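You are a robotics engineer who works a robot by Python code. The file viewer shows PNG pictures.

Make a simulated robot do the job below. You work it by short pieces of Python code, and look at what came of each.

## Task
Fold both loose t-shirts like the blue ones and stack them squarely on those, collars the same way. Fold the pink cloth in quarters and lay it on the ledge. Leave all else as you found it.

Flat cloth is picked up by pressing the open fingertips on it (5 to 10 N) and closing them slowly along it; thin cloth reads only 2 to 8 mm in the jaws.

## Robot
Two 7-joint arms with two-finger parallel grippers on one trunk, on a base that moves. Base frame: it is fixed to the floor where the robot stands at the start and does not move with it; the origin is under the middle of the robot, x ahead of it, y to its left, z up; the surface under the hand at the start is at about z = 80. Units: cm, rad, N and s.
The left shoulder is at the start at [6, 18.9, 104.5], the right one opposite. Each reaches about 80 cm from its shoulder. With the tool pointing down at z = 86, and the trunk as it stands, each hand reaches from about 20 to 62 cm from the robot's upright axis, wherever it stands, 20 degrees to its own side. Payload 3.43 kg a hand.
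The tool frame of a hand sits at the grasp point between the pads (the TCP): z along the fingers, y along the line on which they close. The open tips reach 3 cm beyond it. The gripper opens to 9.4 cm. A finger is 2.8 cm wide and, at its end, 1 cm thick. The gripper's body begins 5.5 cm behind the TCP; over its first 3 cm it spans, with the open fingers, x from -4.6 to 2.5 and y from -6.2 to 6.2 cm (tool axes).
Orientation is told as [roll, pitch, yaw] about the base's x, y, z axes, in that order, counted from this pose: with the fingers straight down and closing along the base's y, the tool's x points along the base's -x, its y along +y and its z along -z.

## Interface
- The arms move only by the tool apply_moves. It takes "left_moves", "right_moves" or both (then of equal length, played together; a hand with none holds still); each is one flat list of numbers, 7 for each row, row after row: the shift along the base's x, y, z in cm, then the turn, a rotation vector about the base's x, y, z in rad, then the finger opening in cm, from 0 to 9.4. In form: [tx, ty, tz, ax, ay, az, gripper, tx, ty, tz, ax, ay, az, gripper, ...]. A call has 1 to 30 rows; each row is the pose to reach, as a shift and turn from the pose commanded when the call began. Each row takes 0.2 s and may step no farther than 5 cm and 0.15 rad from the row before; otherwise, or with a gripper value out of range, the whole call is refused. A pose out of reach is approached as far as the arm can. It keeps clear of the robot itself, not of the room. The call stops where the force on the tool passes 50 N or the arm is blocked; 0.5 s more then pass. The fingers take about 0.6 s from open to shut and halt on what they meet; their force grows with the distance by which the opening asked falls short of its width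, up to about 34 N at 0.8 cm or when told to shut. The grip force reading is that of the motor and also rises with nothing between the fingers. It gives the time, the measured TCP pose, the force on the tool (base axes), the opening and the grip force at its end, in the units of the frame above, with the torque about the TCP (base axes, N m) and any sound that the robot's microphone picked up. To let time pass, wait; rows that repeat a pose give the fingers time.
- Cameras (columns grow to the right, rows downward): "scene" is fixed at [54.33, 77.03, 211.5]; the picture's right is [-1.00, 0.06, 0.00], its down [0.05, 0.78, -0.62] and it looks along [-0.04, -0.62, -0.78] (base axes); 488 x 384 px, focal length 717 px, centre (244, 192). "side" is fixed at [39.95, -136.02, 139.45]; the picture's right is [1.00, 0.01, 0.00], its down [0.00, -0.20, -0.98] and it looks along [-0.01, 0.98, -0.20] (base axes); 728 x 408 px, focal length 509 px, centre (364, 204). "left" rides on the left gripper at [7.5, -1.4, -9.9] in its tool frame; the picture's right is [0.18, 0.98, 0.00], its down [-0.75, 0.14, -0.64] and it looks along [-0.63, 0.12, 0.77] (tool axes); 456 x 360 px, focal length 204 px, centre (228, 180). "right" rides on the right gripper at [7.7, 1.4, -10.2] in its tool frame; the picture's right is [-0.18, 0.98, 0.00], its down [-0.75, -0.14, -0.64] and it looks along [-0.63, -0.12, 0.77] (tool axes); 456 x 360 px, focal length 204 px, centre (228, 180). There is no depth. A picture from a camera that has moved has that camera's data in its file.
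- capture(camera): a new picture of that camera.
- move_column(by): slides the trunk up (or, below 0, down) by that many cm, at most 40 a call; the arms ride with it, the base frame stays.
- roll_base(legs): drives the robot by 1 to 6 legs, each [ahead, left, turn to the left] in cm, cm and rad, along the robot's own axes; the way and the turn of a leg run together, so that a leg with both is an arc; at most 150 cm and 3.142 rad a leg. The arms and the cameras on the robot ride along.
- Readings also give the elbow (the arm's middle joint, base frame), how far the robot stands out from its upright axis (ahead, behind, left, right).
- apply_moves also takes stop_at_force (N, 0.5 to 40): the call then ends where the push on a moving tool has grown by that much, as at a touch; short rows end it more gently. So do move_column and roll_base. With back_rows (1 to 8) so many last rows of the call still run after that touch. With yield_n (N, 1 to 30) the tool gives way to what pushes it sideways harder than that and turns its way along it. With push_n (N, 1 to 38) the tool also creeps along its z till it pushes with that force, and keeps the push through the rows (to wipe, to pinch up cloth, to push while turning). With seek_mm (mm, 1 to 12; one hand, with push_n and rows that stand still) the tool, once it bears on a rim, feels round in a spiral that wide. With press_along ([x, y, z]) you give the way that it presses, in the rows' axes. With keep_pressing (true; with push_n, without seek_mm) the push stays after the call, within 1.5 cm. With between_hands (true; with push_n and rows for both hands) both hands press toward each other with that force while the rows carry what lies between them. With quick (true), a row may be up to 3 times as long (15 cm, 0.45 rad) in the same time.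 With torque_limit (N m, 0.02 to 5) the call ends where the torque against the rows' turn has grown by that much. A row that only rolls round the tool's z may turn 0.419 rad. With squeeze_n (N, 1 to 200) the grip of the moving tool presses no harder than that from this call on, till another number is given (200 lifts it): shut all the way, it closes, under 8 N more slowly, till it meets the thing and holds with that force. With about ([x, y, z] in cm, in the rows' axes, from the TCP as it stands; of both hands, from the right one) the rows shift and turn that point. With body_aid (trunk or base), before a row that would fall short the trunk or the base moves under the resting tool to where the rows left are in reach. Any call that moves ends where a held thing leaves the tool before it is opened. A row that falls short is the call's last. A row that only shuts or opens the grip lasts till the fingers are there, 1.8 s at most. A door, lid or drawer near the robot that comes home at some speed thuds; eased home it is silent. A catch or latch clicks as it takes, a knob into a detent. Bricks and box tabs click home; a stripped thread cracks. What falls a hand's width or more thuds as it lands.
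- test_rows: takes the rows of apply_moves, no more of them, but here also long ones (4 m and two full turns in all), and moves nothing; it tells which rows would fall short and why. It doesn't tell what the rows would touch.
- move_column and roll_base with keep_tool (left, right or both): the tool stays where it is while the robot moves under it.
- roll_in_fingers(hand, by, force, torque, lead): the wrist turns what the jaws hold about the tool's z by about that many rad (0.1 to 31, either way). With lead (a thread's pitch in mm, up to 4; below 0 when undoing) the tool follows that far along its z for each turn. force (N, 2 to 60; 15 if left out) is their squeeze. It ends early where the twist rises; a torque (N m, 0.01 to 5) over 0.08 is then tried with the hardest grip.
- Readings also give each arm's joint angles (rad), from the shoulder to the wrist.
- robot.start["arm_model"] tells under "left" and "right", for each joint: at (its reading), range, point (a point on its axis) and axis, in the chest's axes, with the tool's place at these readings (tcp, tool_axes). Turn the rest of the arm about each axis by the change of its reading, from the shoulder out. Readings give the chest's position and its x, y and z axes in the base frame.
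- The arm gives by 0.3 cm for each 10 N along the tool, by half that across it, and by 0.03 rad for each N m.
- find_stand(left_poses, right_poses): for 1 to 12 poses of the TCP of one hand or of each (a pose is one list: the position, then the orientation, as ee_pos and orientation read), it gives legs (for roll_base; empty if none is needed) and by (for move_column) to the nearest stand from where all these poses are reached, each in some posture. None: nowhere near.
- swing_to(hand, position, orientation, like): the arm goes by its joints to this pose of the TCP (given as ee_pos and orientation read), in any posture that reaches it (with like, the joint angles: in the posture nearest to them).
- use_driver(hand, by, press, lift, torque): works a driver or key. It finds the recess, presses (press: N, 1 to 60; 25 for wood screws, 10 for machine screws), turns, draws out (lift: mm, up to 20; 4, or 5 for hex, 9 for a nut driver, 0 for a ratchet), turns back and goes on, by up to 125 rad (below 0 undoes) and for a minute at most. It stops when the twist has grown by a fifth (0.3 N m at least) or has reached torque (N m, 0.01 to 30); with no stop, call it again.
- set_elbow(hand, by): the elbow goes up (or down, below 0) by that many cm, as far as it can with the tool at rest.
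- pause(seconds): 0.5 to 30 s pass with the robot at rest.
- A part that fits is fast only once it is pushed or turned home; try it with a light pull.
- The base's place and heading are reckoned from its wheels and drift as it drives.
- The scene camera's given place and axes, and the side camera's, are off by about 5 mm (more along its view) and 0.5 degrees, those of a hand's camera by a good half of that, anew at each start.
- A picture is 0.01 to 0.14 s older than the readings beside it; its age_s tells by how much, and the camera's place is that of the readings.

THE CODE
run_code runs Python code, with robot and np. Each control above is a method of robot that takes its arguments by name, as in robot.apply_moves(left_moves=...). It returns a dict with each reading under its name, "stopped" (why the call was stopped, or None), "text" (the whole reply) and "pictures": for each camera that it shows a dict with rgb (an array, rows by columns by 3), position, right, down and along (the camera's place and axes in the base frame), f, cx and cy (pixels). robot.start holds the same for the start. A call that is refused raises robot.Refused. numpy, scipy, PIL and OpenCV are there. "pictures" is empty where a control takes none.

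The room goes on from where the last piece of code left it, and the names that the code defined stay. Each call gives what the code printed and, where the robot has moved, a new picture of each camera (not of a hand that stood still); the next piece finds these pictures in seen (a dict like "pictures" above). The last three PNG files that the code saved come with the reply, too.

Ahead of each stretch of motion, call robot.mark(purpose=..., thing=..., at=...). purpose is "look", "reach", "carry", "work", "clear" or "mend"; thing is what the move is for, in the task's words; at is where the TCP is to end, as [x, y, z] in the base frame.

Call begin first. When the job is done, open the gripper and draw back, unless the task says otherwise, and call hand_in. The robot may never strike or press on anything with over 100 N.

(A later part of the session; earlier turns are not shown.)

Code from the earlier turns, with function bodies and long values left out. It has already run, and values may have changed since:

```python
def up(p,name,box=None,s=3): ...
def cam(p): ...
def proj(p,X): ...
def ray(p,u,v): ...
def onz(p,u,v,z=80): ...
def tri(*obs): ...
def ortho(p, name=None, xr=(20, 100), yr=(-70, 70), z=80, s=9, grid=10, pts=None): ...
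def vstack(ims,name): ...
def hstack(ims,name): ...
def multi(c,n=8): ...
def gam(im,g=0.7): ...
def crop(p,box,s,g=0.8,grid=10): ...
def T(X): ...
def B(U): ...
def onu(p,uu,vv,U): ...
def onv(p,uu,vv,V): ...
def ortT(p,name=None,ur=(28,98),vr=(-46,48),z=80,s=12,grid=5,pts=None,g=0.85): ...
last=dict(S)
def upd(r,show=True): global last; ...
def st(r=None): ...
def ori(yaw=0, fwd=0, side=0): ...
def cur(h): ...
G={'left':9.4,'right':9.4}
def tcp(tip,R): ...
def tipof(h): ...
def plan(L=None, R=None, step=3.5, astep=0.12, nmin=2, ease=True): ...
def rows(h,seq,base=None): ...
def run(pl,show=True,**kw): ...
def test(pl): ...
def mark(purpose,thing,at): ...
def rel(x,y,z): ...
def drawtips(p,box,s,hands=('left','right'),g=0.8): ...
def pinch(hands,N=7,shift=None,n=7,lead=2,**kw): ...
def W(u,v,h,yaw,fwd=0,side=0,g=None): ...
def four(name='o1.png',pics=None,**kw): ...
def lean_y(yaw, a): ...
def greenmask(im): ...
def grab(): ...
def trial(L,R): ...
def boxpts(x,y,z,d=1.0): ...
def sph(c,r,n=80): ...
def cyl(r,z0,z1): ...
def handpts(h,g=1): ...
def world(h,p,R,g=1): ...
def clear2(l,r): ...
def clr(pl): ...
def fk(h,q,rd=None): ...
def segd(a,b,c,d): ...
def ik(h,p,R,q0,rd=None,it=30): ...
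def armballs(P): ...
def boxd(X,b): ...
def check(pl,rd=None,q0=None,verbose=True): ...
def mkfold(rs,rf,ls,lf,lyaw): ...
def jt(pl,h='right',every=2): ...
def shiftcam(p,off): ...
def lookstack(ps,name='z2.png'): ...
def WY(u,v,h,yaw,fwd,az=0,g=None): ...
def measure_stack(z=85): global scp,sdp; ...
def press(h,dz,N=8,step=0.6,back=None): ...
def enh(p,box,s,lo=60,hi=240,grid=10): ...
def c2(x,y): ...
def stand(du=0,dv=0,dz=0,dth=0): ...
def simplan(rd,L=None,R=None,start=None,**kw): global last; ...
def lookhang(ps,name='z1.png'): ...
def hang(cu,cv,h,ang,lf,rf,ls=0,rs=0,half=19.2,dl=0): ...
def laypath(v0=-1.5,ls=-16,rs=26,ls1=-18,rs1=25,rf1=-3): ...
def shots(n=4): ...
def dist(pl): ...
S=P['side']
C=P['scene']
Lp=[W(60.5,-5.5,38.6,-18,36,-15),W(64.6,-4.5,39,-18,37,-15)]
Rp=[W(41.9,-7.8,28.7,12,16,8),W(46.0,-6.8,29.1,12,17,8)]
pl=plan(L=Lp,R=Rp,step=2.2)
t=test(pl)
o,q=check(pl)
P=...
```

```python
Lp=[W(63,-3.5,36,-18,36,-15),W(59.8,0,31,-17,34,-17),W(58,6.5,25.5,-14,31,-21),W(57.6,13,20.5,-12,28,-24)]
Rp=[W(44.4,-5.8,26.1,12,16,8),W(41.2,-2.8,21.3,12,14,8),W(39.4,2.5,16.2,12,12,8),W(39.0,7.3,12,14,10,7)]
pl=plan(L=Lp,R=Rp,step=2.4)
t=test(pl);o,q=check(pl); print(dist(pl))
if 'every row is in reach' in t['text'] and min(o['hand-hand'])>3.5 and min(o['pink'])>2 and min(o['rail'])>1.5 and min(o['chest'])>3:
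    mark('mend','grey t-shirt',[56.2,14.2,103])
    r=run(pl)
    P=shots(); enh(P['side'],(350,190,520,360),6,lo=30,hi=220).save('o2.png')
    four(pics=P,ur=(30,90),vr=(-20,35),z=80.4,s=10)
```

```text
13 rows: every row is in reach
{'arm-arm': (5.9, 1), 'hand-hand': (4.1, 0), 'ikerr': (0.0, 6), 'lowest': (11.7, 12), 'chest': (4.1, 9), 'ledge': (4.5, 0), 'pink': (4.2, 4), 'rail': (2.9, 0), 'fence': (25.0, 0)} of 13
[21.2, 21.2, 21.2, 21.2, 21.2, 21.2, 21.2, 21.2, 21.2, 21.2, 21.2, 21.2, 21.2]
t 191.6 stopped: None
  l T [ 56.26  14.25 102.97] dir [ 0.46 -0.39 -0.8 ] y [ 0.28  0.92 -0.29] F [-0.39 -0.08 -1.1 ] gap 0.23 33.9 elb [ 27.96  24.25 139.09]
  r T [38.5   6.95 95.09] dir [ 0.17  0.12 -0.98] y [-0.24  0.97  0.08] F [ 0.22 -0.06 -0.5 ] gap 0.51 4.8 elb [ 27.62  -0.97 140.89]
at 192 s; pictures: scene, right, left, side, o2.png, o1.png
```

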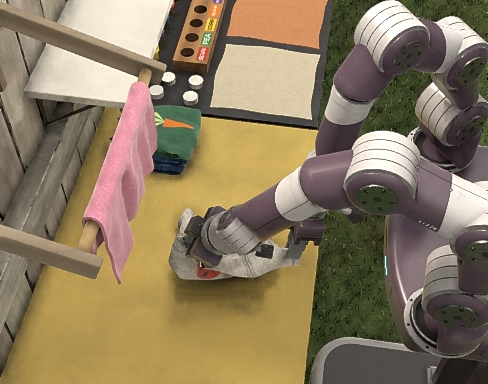

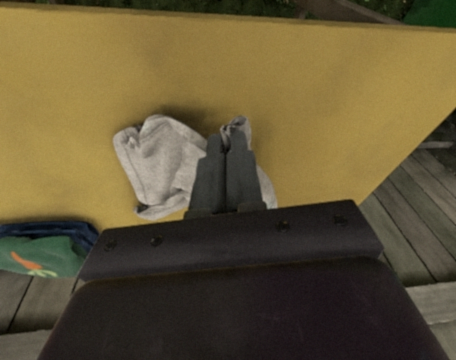

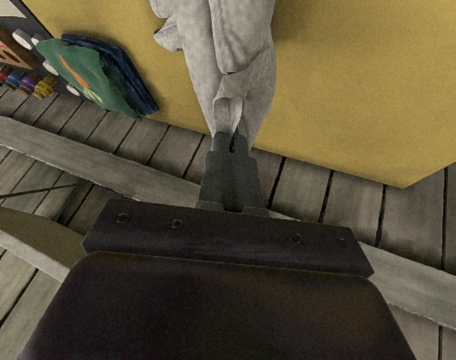

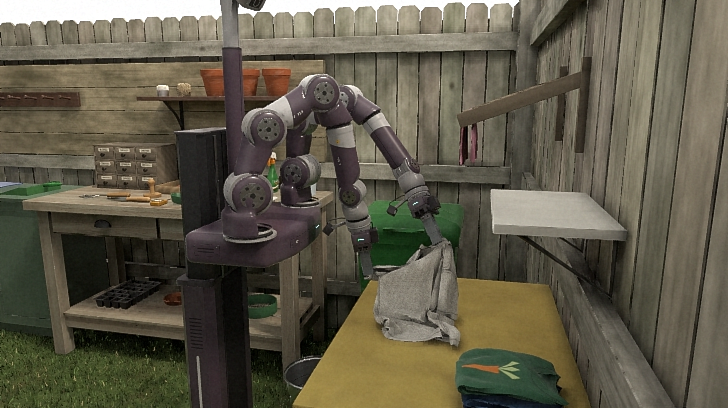

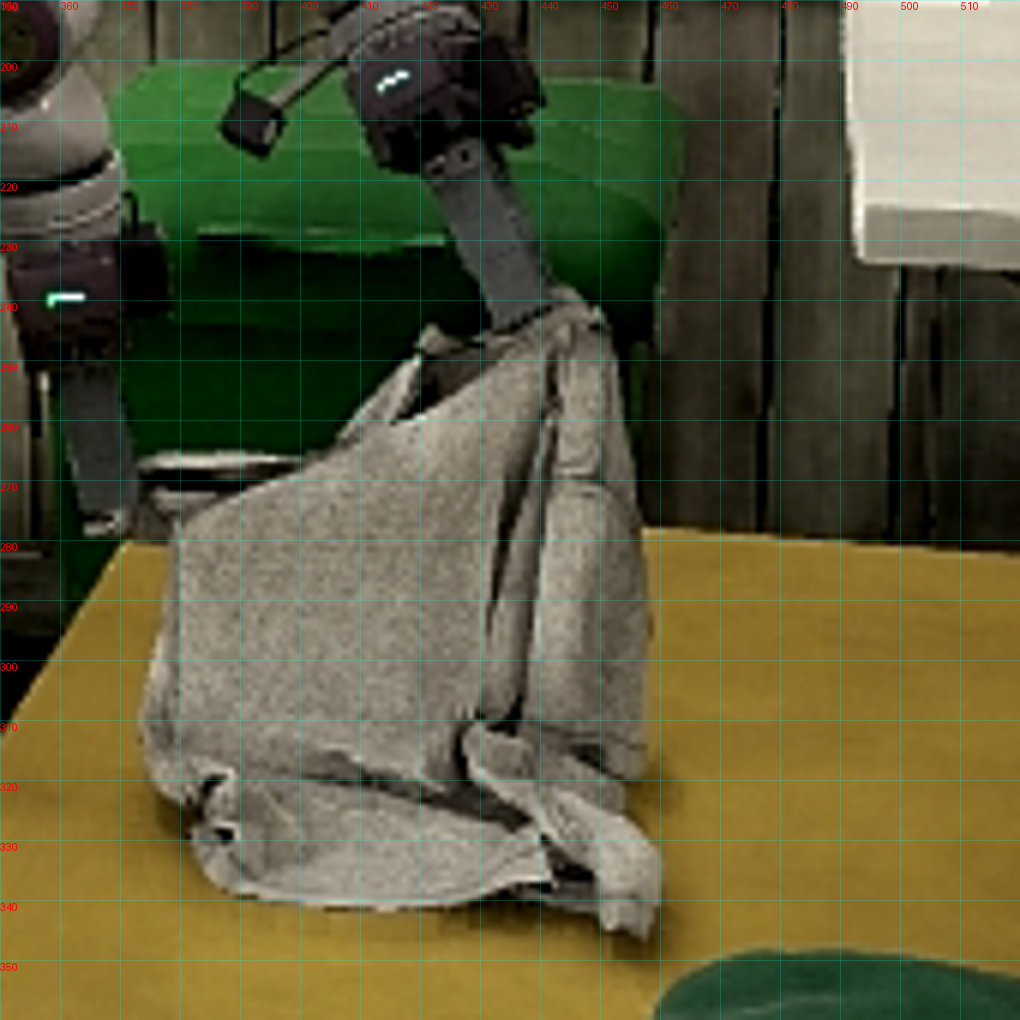

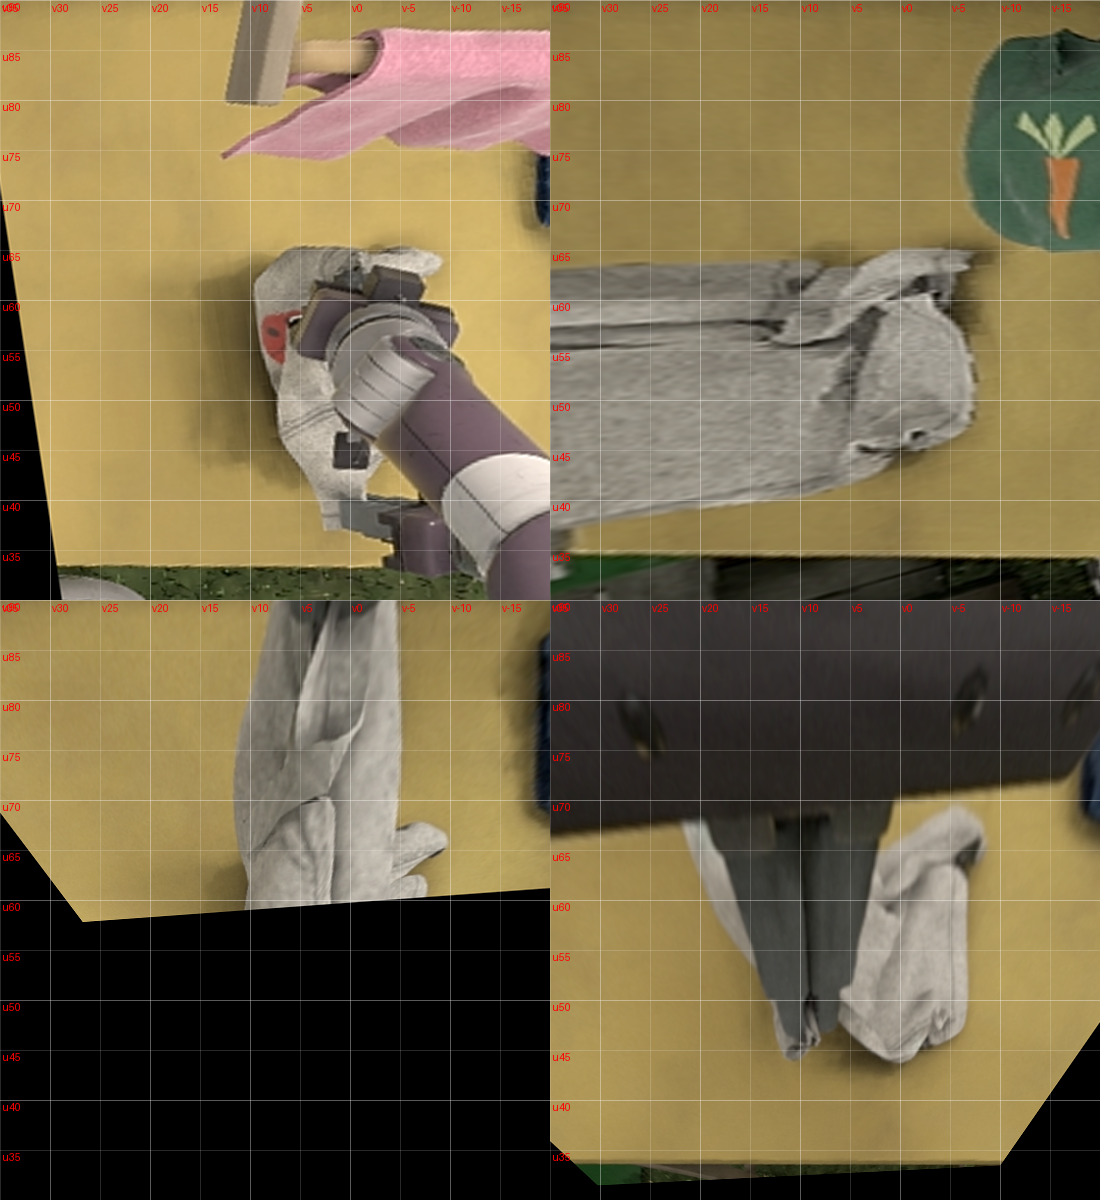

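```python
Lp=[W(57.8,22,14,-8,24,-30),W(58.2,30,6.5,-3,20,-36),W(58.5,35,2.0,0,18,-40)]
Rp=[W(39.3,14.5,6.8,17,7,7),W(40.0,20.6,2.8,21,4,6),W(40.3,24.3,1.2,24,2,4)]
pl=plan(L=Lp,R=Rp,step=2.6)
t=test(pl);o,q=check(pl); print(dist(pl))
if 'every row is in reach' in t['text'] and min(o['hand-hand'])>3.5 and min(o['pink'])>2 and min(o['chest'])>3:
    mark('mend','grey t-shirt',[57.7,36.9,84.3])
    r=run(pl)
    P=shots(); enh(P['side'],(350,230,520,350),8,lo=30,hi=220).save('o2.png')
    four(pics=P,ur=(30,85),vr=(-12,43),z=80.6,s=12)
```

```text
13 rows: every row is in reach
{'arm-arm': (9.0, 0), 'hand-hand': (7.3, 0), 'ikerr': (0.0, 6), 'lowest': (0.9, 12), 'chest': (4.3, 0), 'ledge': (23.5, 0), 'pink': (8.8, 0), 'rail': (15.0, 0), 'fence': (29.8, 12)} of 13
[21.3, 21.3, 21.3, 21.3, 21.2, 21.1, 21.0, 20.9, 20.8, 20.8, 20.9, 21.0, 21.1]
t 195.9 stopped: None
  l T [57.7  36.97 84.26] dir [ 0.28 -0.63 -0.72] y [ 0.11  0.77 -0.63] F [-0.52 -0.93 -0.3 ] gap 0.23 34.2 elb [ 37.3   40.86 120.72]
  r T [40.14 24.14 84.26] dir [ 0.04  0.07 -1.  ] y [-0.41  0.91  0.04] F [-0.16  0.27 -0.2 ] gap 0.55 4.7 elb [ 31.17  12.06 128.68]
at 196 s; pictures: scene, right, left, side, o2.png, o1.png
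```

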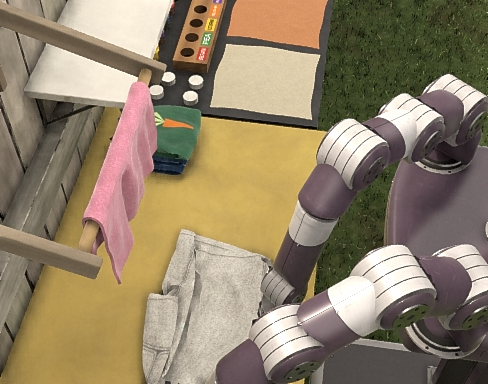

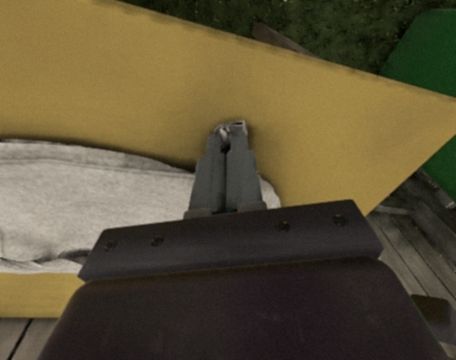

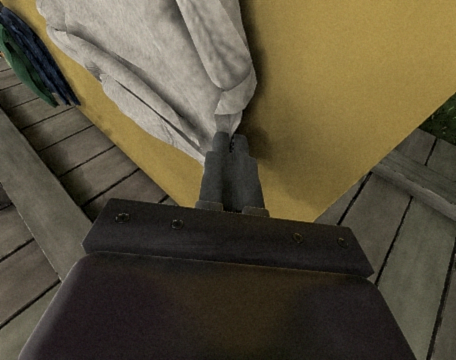

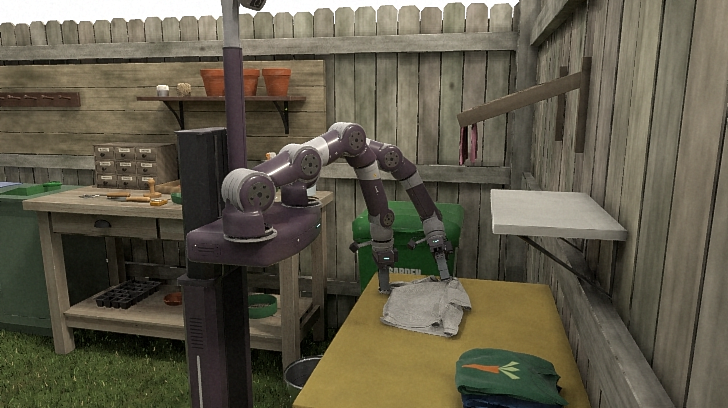

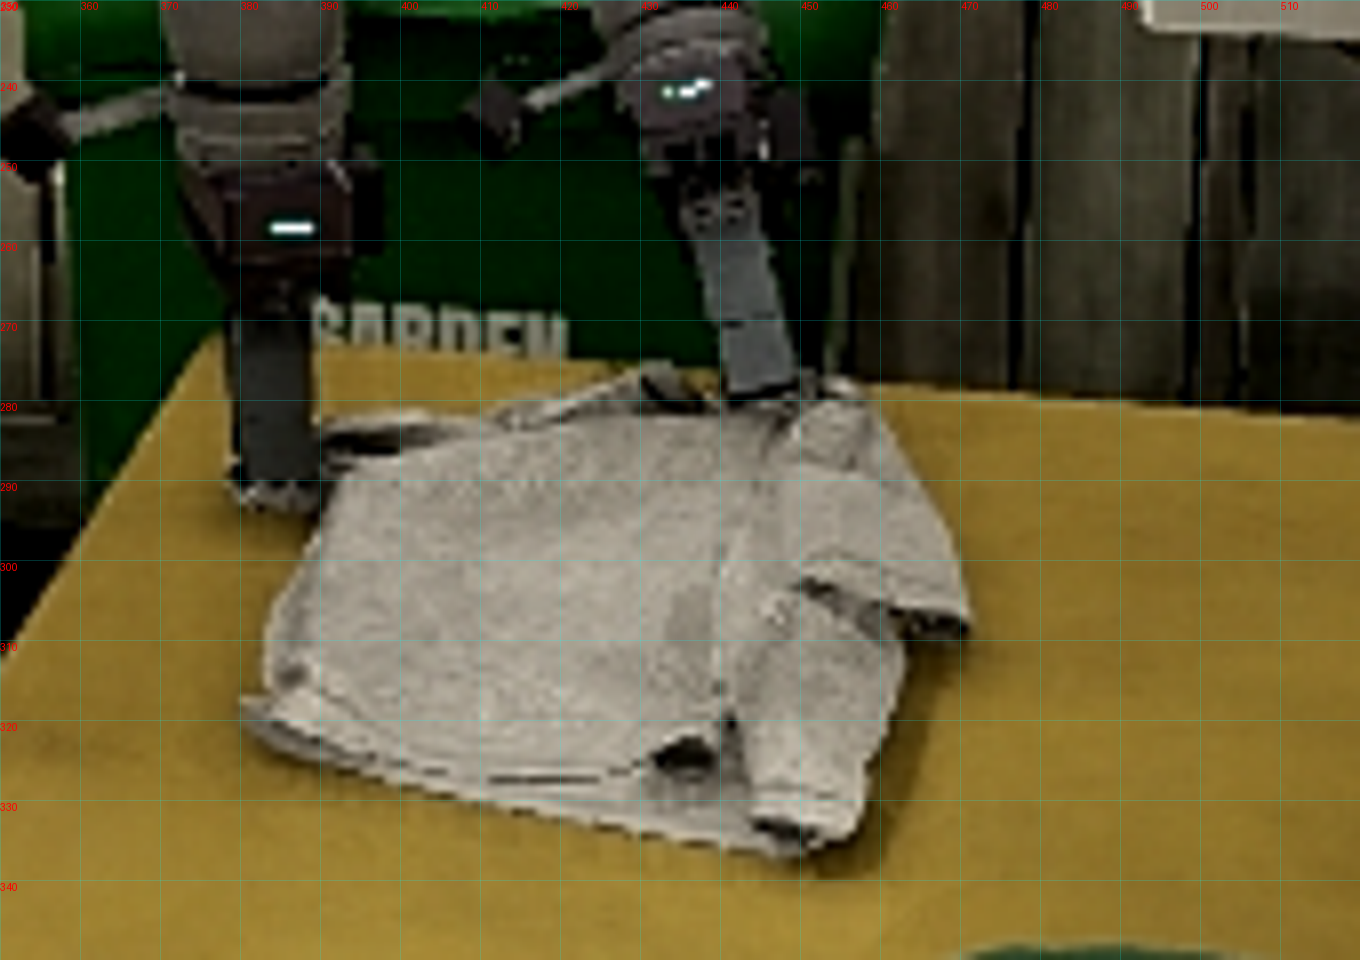

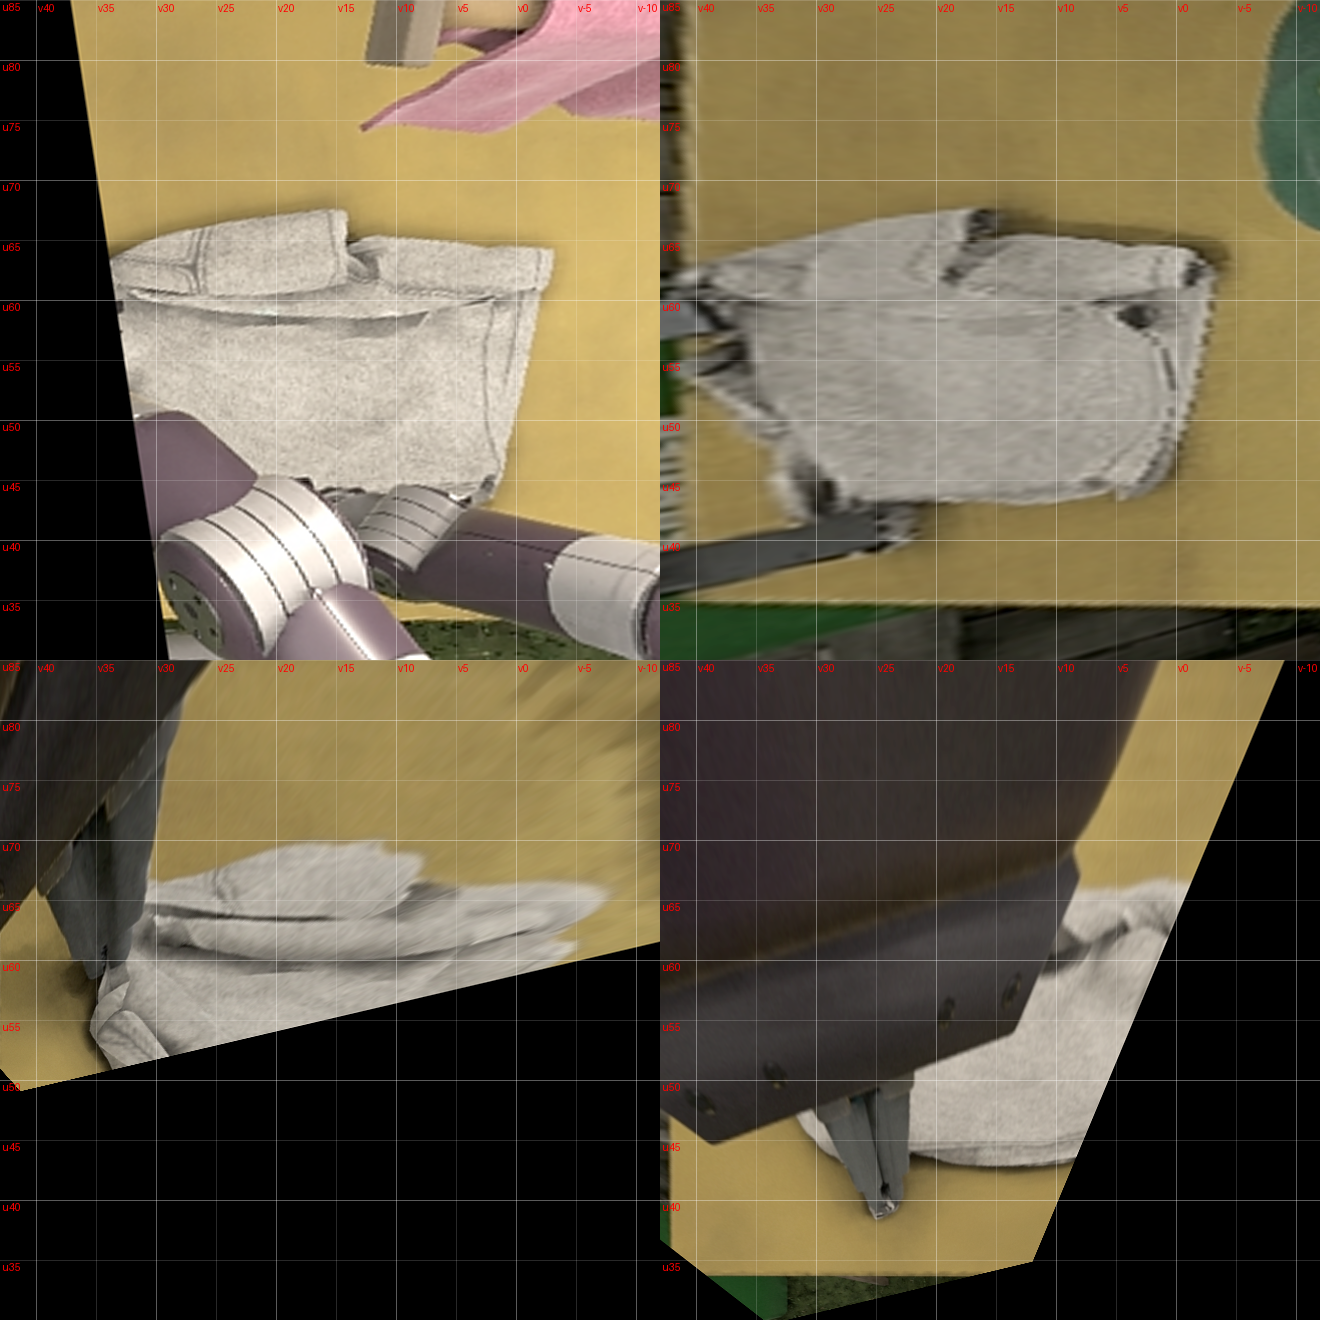

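```python
DU,DZ=7.5,-12
hl=(60,19,9,0,12,-8); hr=(60.5,-3.5,9,90,12,8)
Lp=[W(58.5,35.2,2.1,0,18,-40,1.6),W(57.8,37.5,4.6,0,18,-38,2.4),W(55.5,34,13,0,15,-24,3),W(hl[0]-DU,hl[1],hl[2]-DZ,*hl[3:],3)]
Rp=[W(40.3,24.3,1.3,24,2,4,1.6),W(40.2,23.6,4.6,26,2,4,2.4),W(44,13,13,52,7,6,3),W(hr[0]-DU,hr[1],hr[2]-DZ,*hr[3:],3)]
pl=plan(L=Lp,R=Rp,step=3.8,astep=0.13)
t=test(pl);o,q=check(pl); print(np.round(o['hand-hand'],1),np.round(o['arm-arm'],1)); print(q)
rd=stand(DU,0,DZ)
o,q2=simplan(rd,L=[W(62,16.3,2,0,10,-8)],R=[W(62,-1,2,90,10,8)],start=q); print(q2)
o,q3=simplan(rd,L=[W(62,24,14,-50,25,-5),W(66,28,19,-90,40,0),W(74,29,9,-110,35,0),W(78,28.5,1.5,-122,25,0)],R=[W(61,-1,10,90,20,5),W(63,-1,14,90,30,0),W(69,-0.5,7,90,25,0),W(72,0,1.2,90,15,0)],start=q2); print(q3)
print(np.round(o['pink'],1),np.round(o['ikerr'],1))
```

```text
12 rows: every row is in reach
{'arm-arm': (9.7, 0), 'hand-hand': (13.1, 0), 'ikerr': (0.0, 0), 'lowest': (1.6, 0), 'chest': (7.6, 1), 'ledge': (14.9, 11), 'pink': (8.5, 11), 'rail': (11.5, 11), 'fence': (30.1, 0)} of 12
[13.1 14.6 15.4 16.  16.6 17.1 17.2 17.1 16.7 16.1 15.5 15.2] [ 9.7 10.6 12.1 14.1 16.3 18.5 20.5 20.5 20.  19.3 18.5 18. ]
{'left': array([-0.12,  0.15,  0.56,  1.76,  0.26,  0.46, -0.11]), 'right': array([-0.13,  0.59, -0.24,  2.2 ,  0.3 ,  0.38, -1.7 ])}
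{'arm-arm': (12.9, 3), 'hand-hand': (10.0, 3), 'ikerr': (0.0, 3), 'lowest': (1.7, 3), 'chest': (18.1, 0), 'ledge': (10.7, 0), 'pink': (5.9, 0), 'rail': (13.0, 2), 'fence': (25.0, 3)} of 4
{'left': array([-0.18,  0.38,  0.6 ,  1.61,  0.29,  0.37, -0.09]), 'right': array([-0.19,  0.79, -0.19,  2.09,  0.39,  0.28, -1.74])}
{'arm-arm': (13.2, 0), 'hand-hand': (10.4, 0), 'ikerr': (0.0, 13), 'lowest': (0.8, 21), 'chest': (18.5, 3), 'ledge': (7.1, 21), 'pink': (3.4, 21), 'rail': (11.4, 19), 'fence': (10.9, 21)} of 22
{'left': array([ 0.05,  0.65,  0.65,  1.04,  0.05,  0.37, -2.23]), 'right': array([-0.25,  1.03, -0.26,  1.69, -0.15,  0.44, -1.19])}
[6.6 6.5 6.5 6.3 5.9 5.8 5.8 6.  6.3 6.6 6.6 6.5 6.3 6.1 5.9 4.8 4.  4.2 4.3 3.6 3.4 3.4] [0. 0. 0. 0. 0. 0. 0. 0. 0. 0. 0. 0. 0. 0. 0. 0. 0. 0. 0. 0. 0. 0.]
at 196 s; pictures: scene, side
```

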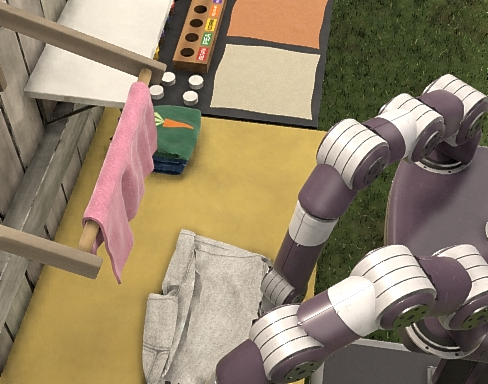

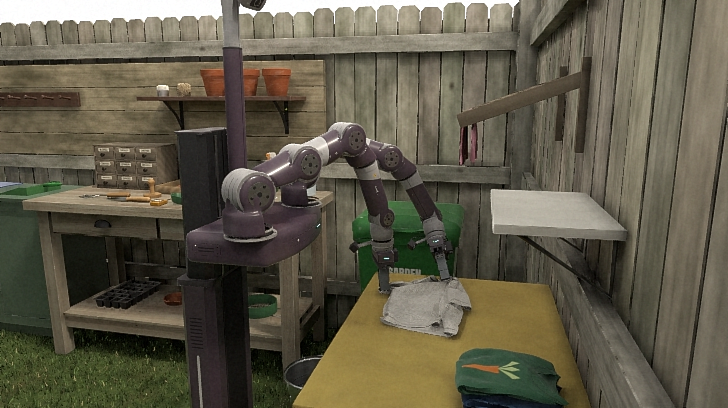

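```python
def prepend(pl,rows_):
    return {h:rows_[h]+pl[h] for h in pl}
def openrows(h,g,n=3):
    p,R=cur(h); return [(p,R,g)]*n
Lp=[W(57.8,37.5,4.6,0,18,-38,2.4),W(55.5,34,13,0,15,-24,3),W(hl[0]-DU,hl[1],hl[2]-DZ,*hl[3:],3)]
Rp=[W(40.2,23.8,4.6,26,2,4,2.4),W(44,13,13,52,7,6,3),W(hr[0]-DU,hr[1],hr[2]-DZ,*hr[3:],3)]
G['left']=2.2;G['right']=2.2
pl=plan(L=Lp,R=Rp,step=3.8,astep=0.13)
pl=prepend(pl,{h:openrows(h,2.2,2) for h in pl})
t=test(pl);o,q=check(pl)
if 'every row is in reach' in t['text']:
    mark('reach','grey t-shirt far side',[52,19,104])
    r=run(pl)
    P=shots(); four(pics=P,ur=(30,85),vr=(-12,43),z=80.8,s=12)
```

```text
14 rows: every row is in reach
{'arm-arm': (9.2, 0), 'hand-hand': (11.9, 0), 'ikerr': (0.0, 2), 'lowest': (0.4, 0), 'chest': (7.6, 3), 'ledge': (14.9, 13), 'pink': (8.5, 13), 'rail': (11.5, 13), 'fence': (29.7, 0)} of 14
t 204.2 stopped: None
  l T [ 51.84  19.29 104.13] dir [ 0.21 -0.14 -0.97] y [ 0.01  0.99 -0.14] F [ 0.1   0.02 -1.  ] gap 2.92 0.3 elb [ 27.76  24.23 142.99]
  r T [ 52.43  -4.   104.04] dir [ 0.2   0.14 -0.97] y [-0.98  0.01 -0.21] F [-0.31  0.04 -0.4 ] gap 3.0 0.1 elb [ 30.1   -9.34 144.39]
at 204 s; pictures: scene, right, left, side, o1.png
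```

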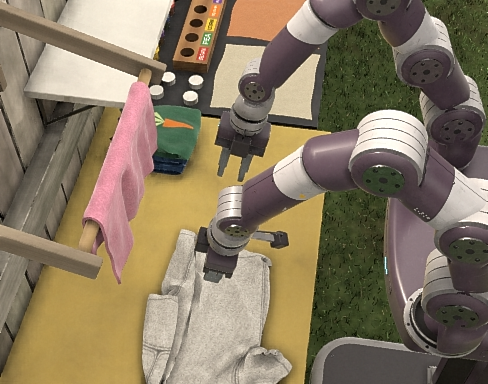

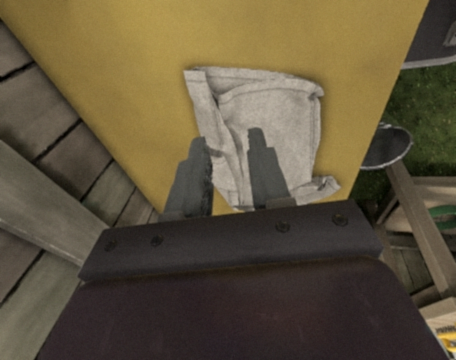

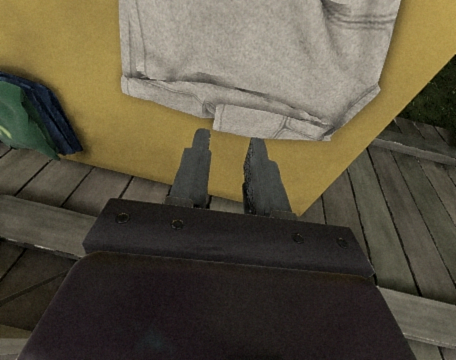

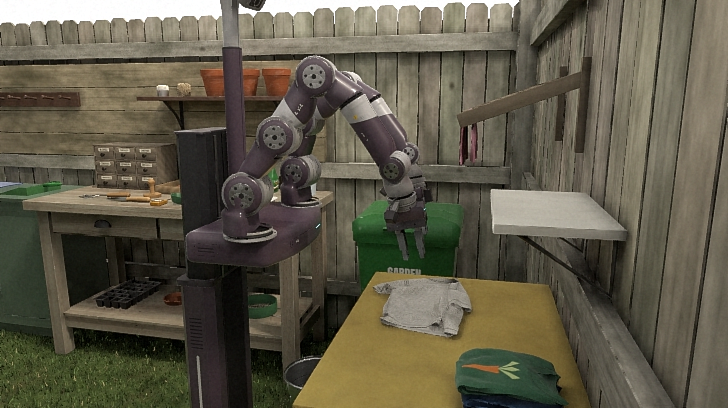

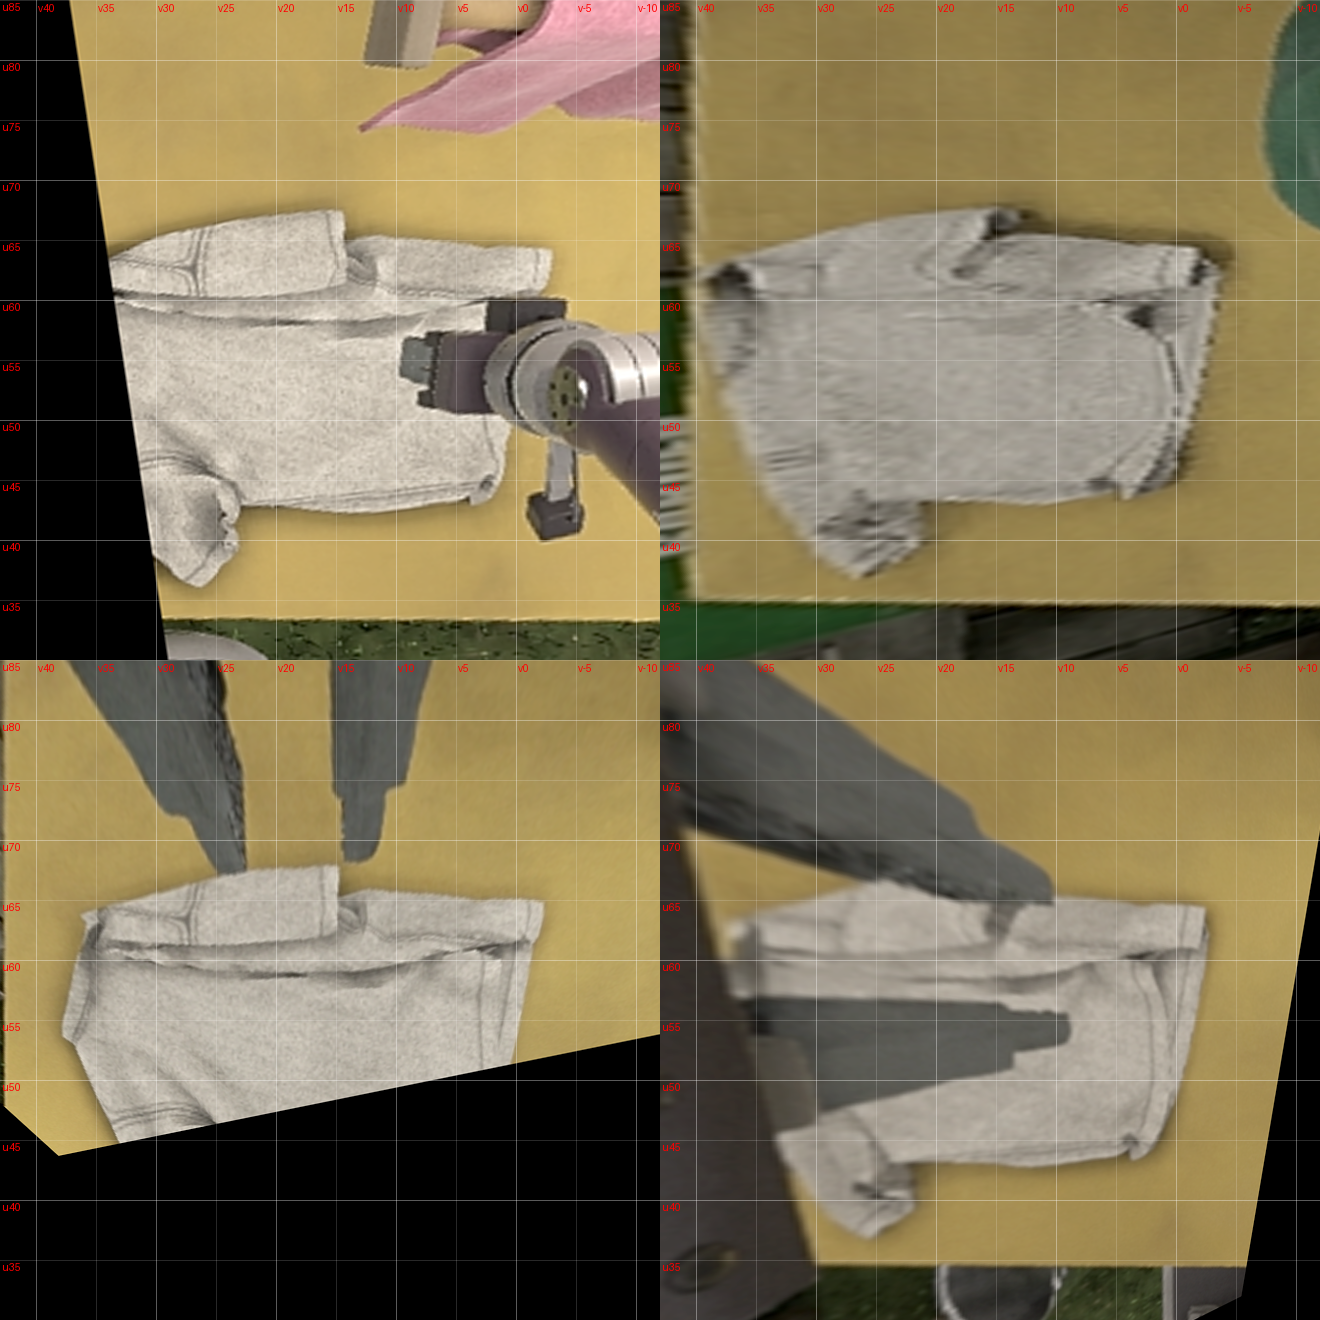

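```python
mark('reach','grey t-shirt far side',[59.4,19.3,92])
upd(robot.move_column(by=-12),False)
r=upd(robot.roll_base(legs=[[7.5,0,0]]))
print(T(last['chest position']))
P=shots(5)
enh(P['left'],(0,0,456,200),3,lo=40,hi=220).save('o1.png')
enh(P['right'],(100,0,400,230),4.5,lo=40,hi=220).save('o2.png')
four('o3.png',pics=P,ur=(50,75),vr=(-8,42),z=81.5,s=14)
```

```text
t 208.0 stopped: None
  l T [59.34 19.28 92.12] dir [ 0.21 -0.14 -0.97] y [ 0.01  0.99 -0.14] F [-0.33 -0.38 -0.8 ] gap 2.92 0.1 elb [ 35.65  24.26 131.2 ]
  r T [59.91 -4.02 92.07] dir [ 0.21  0.14 -0.97] y [-0.98  0.01 -0.21] F [-0.22  0.06 -0.6 ] gap 3.0 0.1 elb [ 37.69  -9.37 132.51]
[ 14.49   7.08 105.44]
at 208 s; pictures: scene, right, left, side, o1.png, o2.png, o3.png
```

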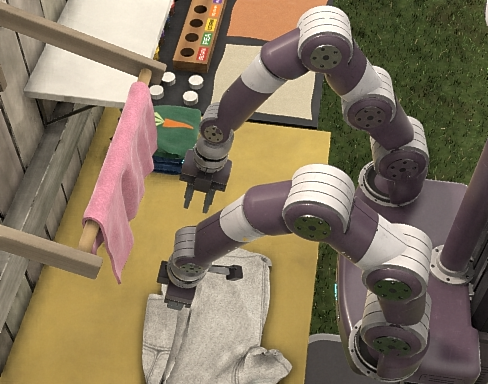

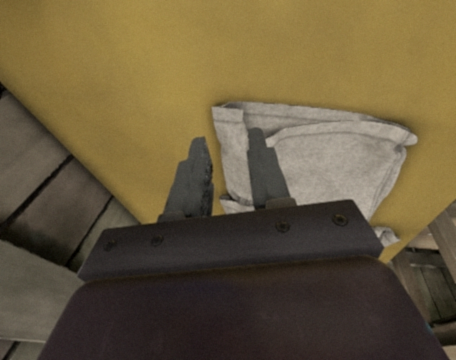

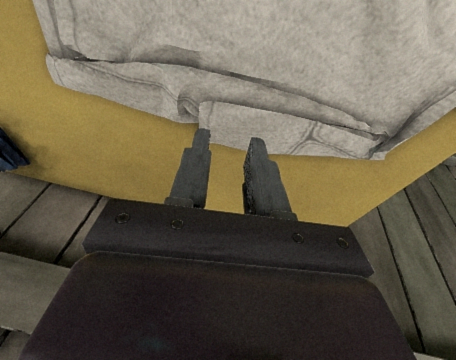

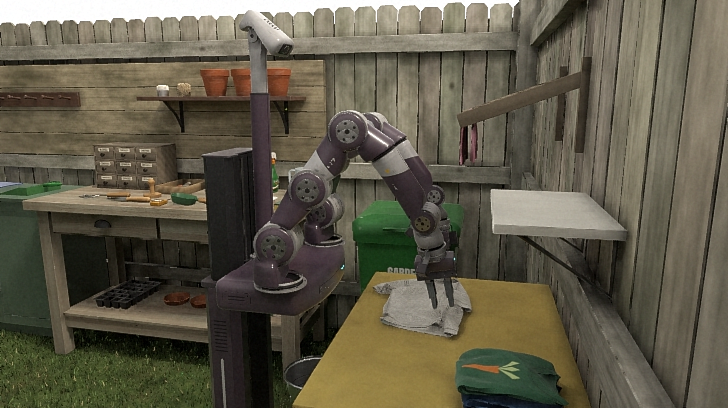

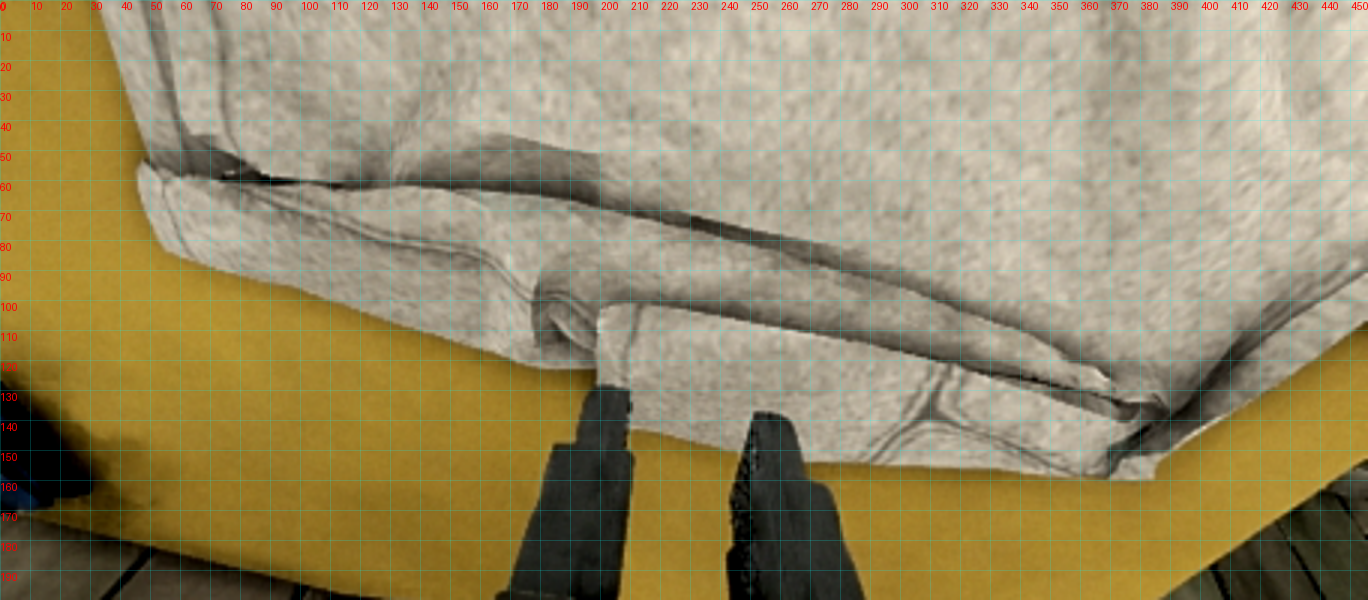

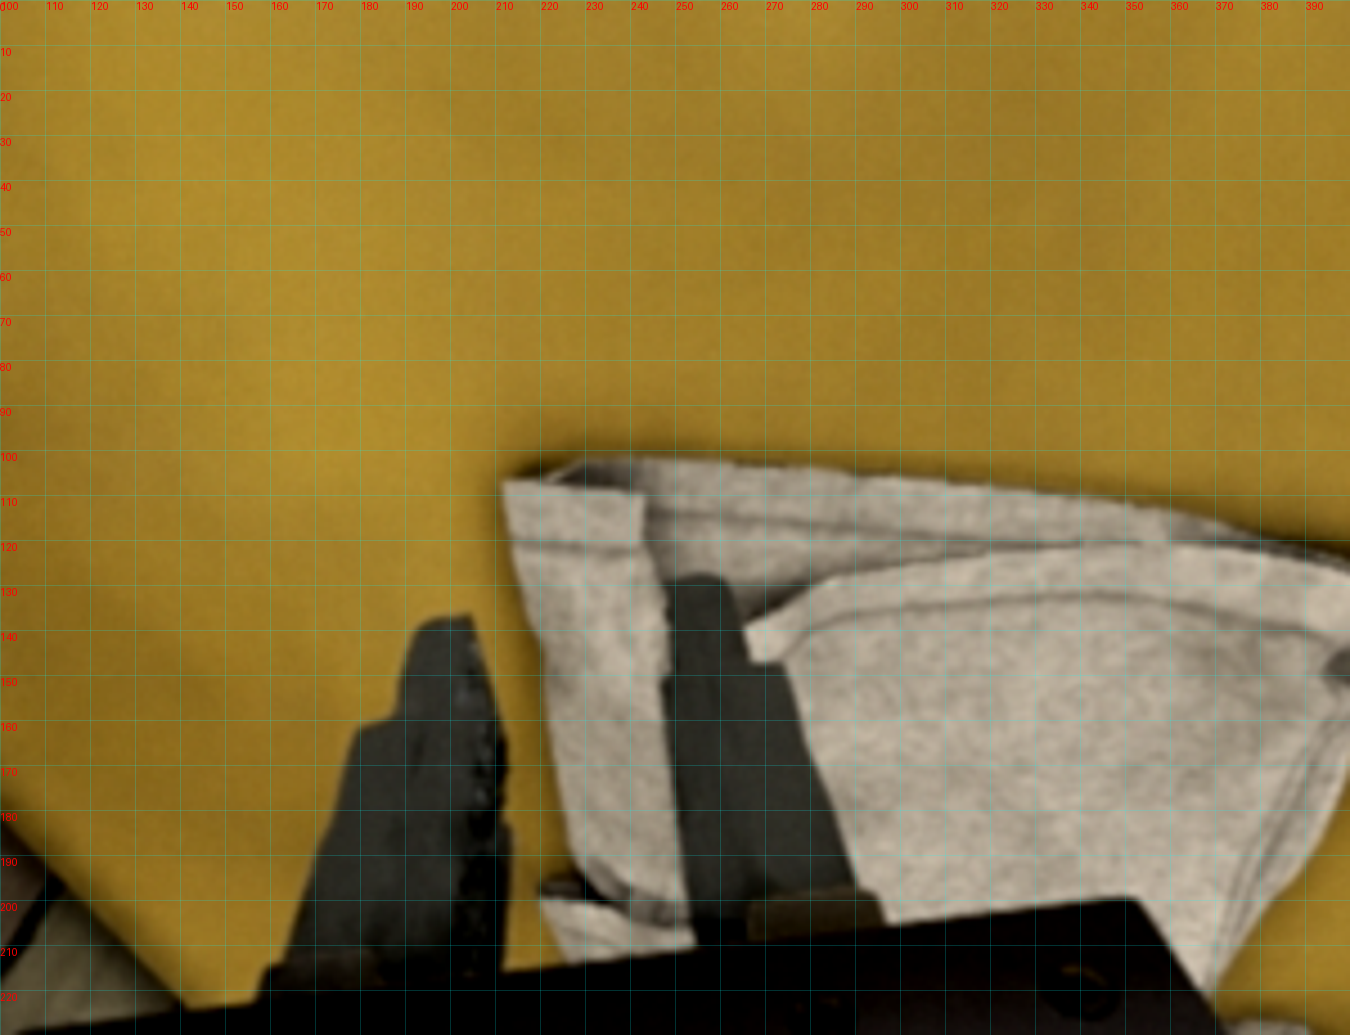

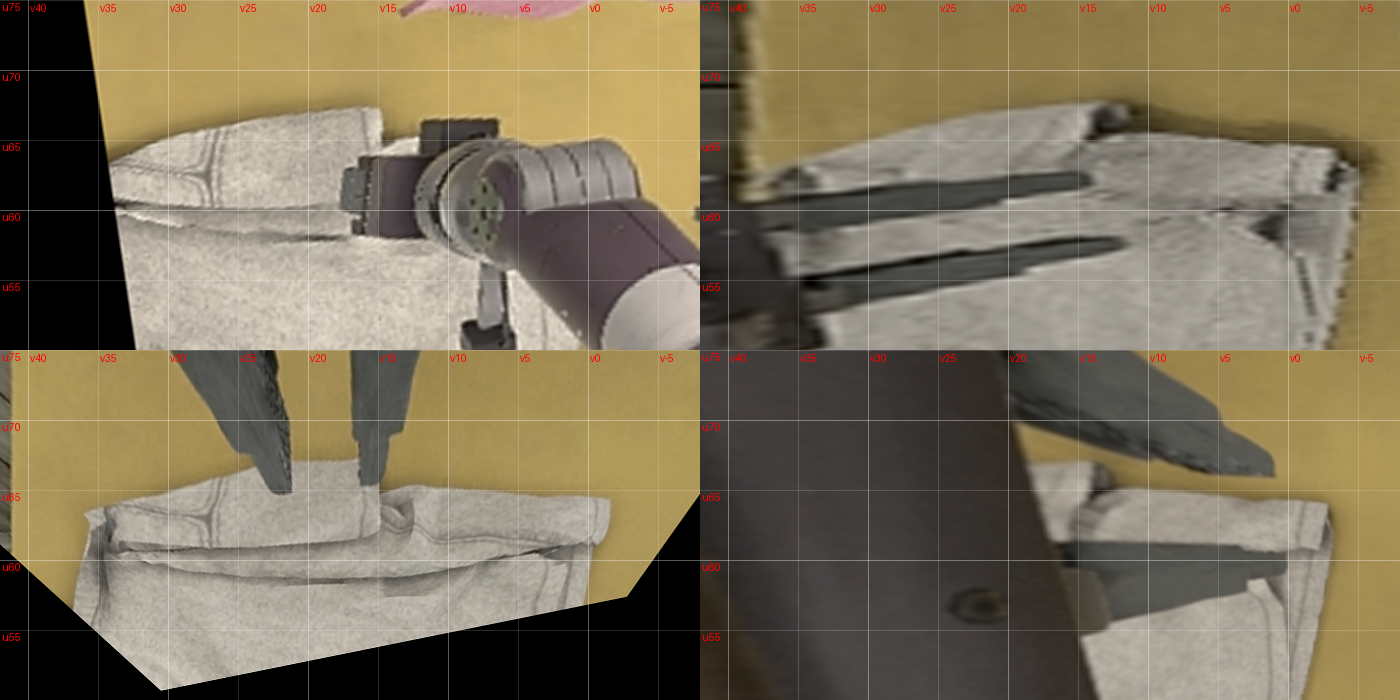

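```python
Lc,Rc,S,C=P['left'],P['right'],P['side'],P['scene']
for nm,obs in [('lobe inner',[(Rc,243,110),(Lc,47,54)]),('lobe outer',[(Rc,212,107),(Lc,54,83)]),('cuff near',[(Rc,254,207),(Lc,200,103)])]:
    X,e=tri(*obs); print(nm,T(X).round(2),e)
print(proj(C,B(np.array([[63.3,27,82],[67.3,15,81.5]]))))
enh(C,(130,270,200,384),10,lo=80,hi=250,grid=5).save('o1.png')
enh(S,(425,285,485,345),16,lo=20,hi=200,grid=5).save('o2.png')
```

```text
lobe inner [61.23 -1.58 80.67] [0.32, 0.32]
lobe outer [64.49 -2.34 80.81] [0.26, 0.26]
cuff near [61.43 15.   82.16] [0.25, 0.25]
[[154.64 348.31]
 [149.08 294.59]]
at 208 s; pictures: o1.png, o2.png
```

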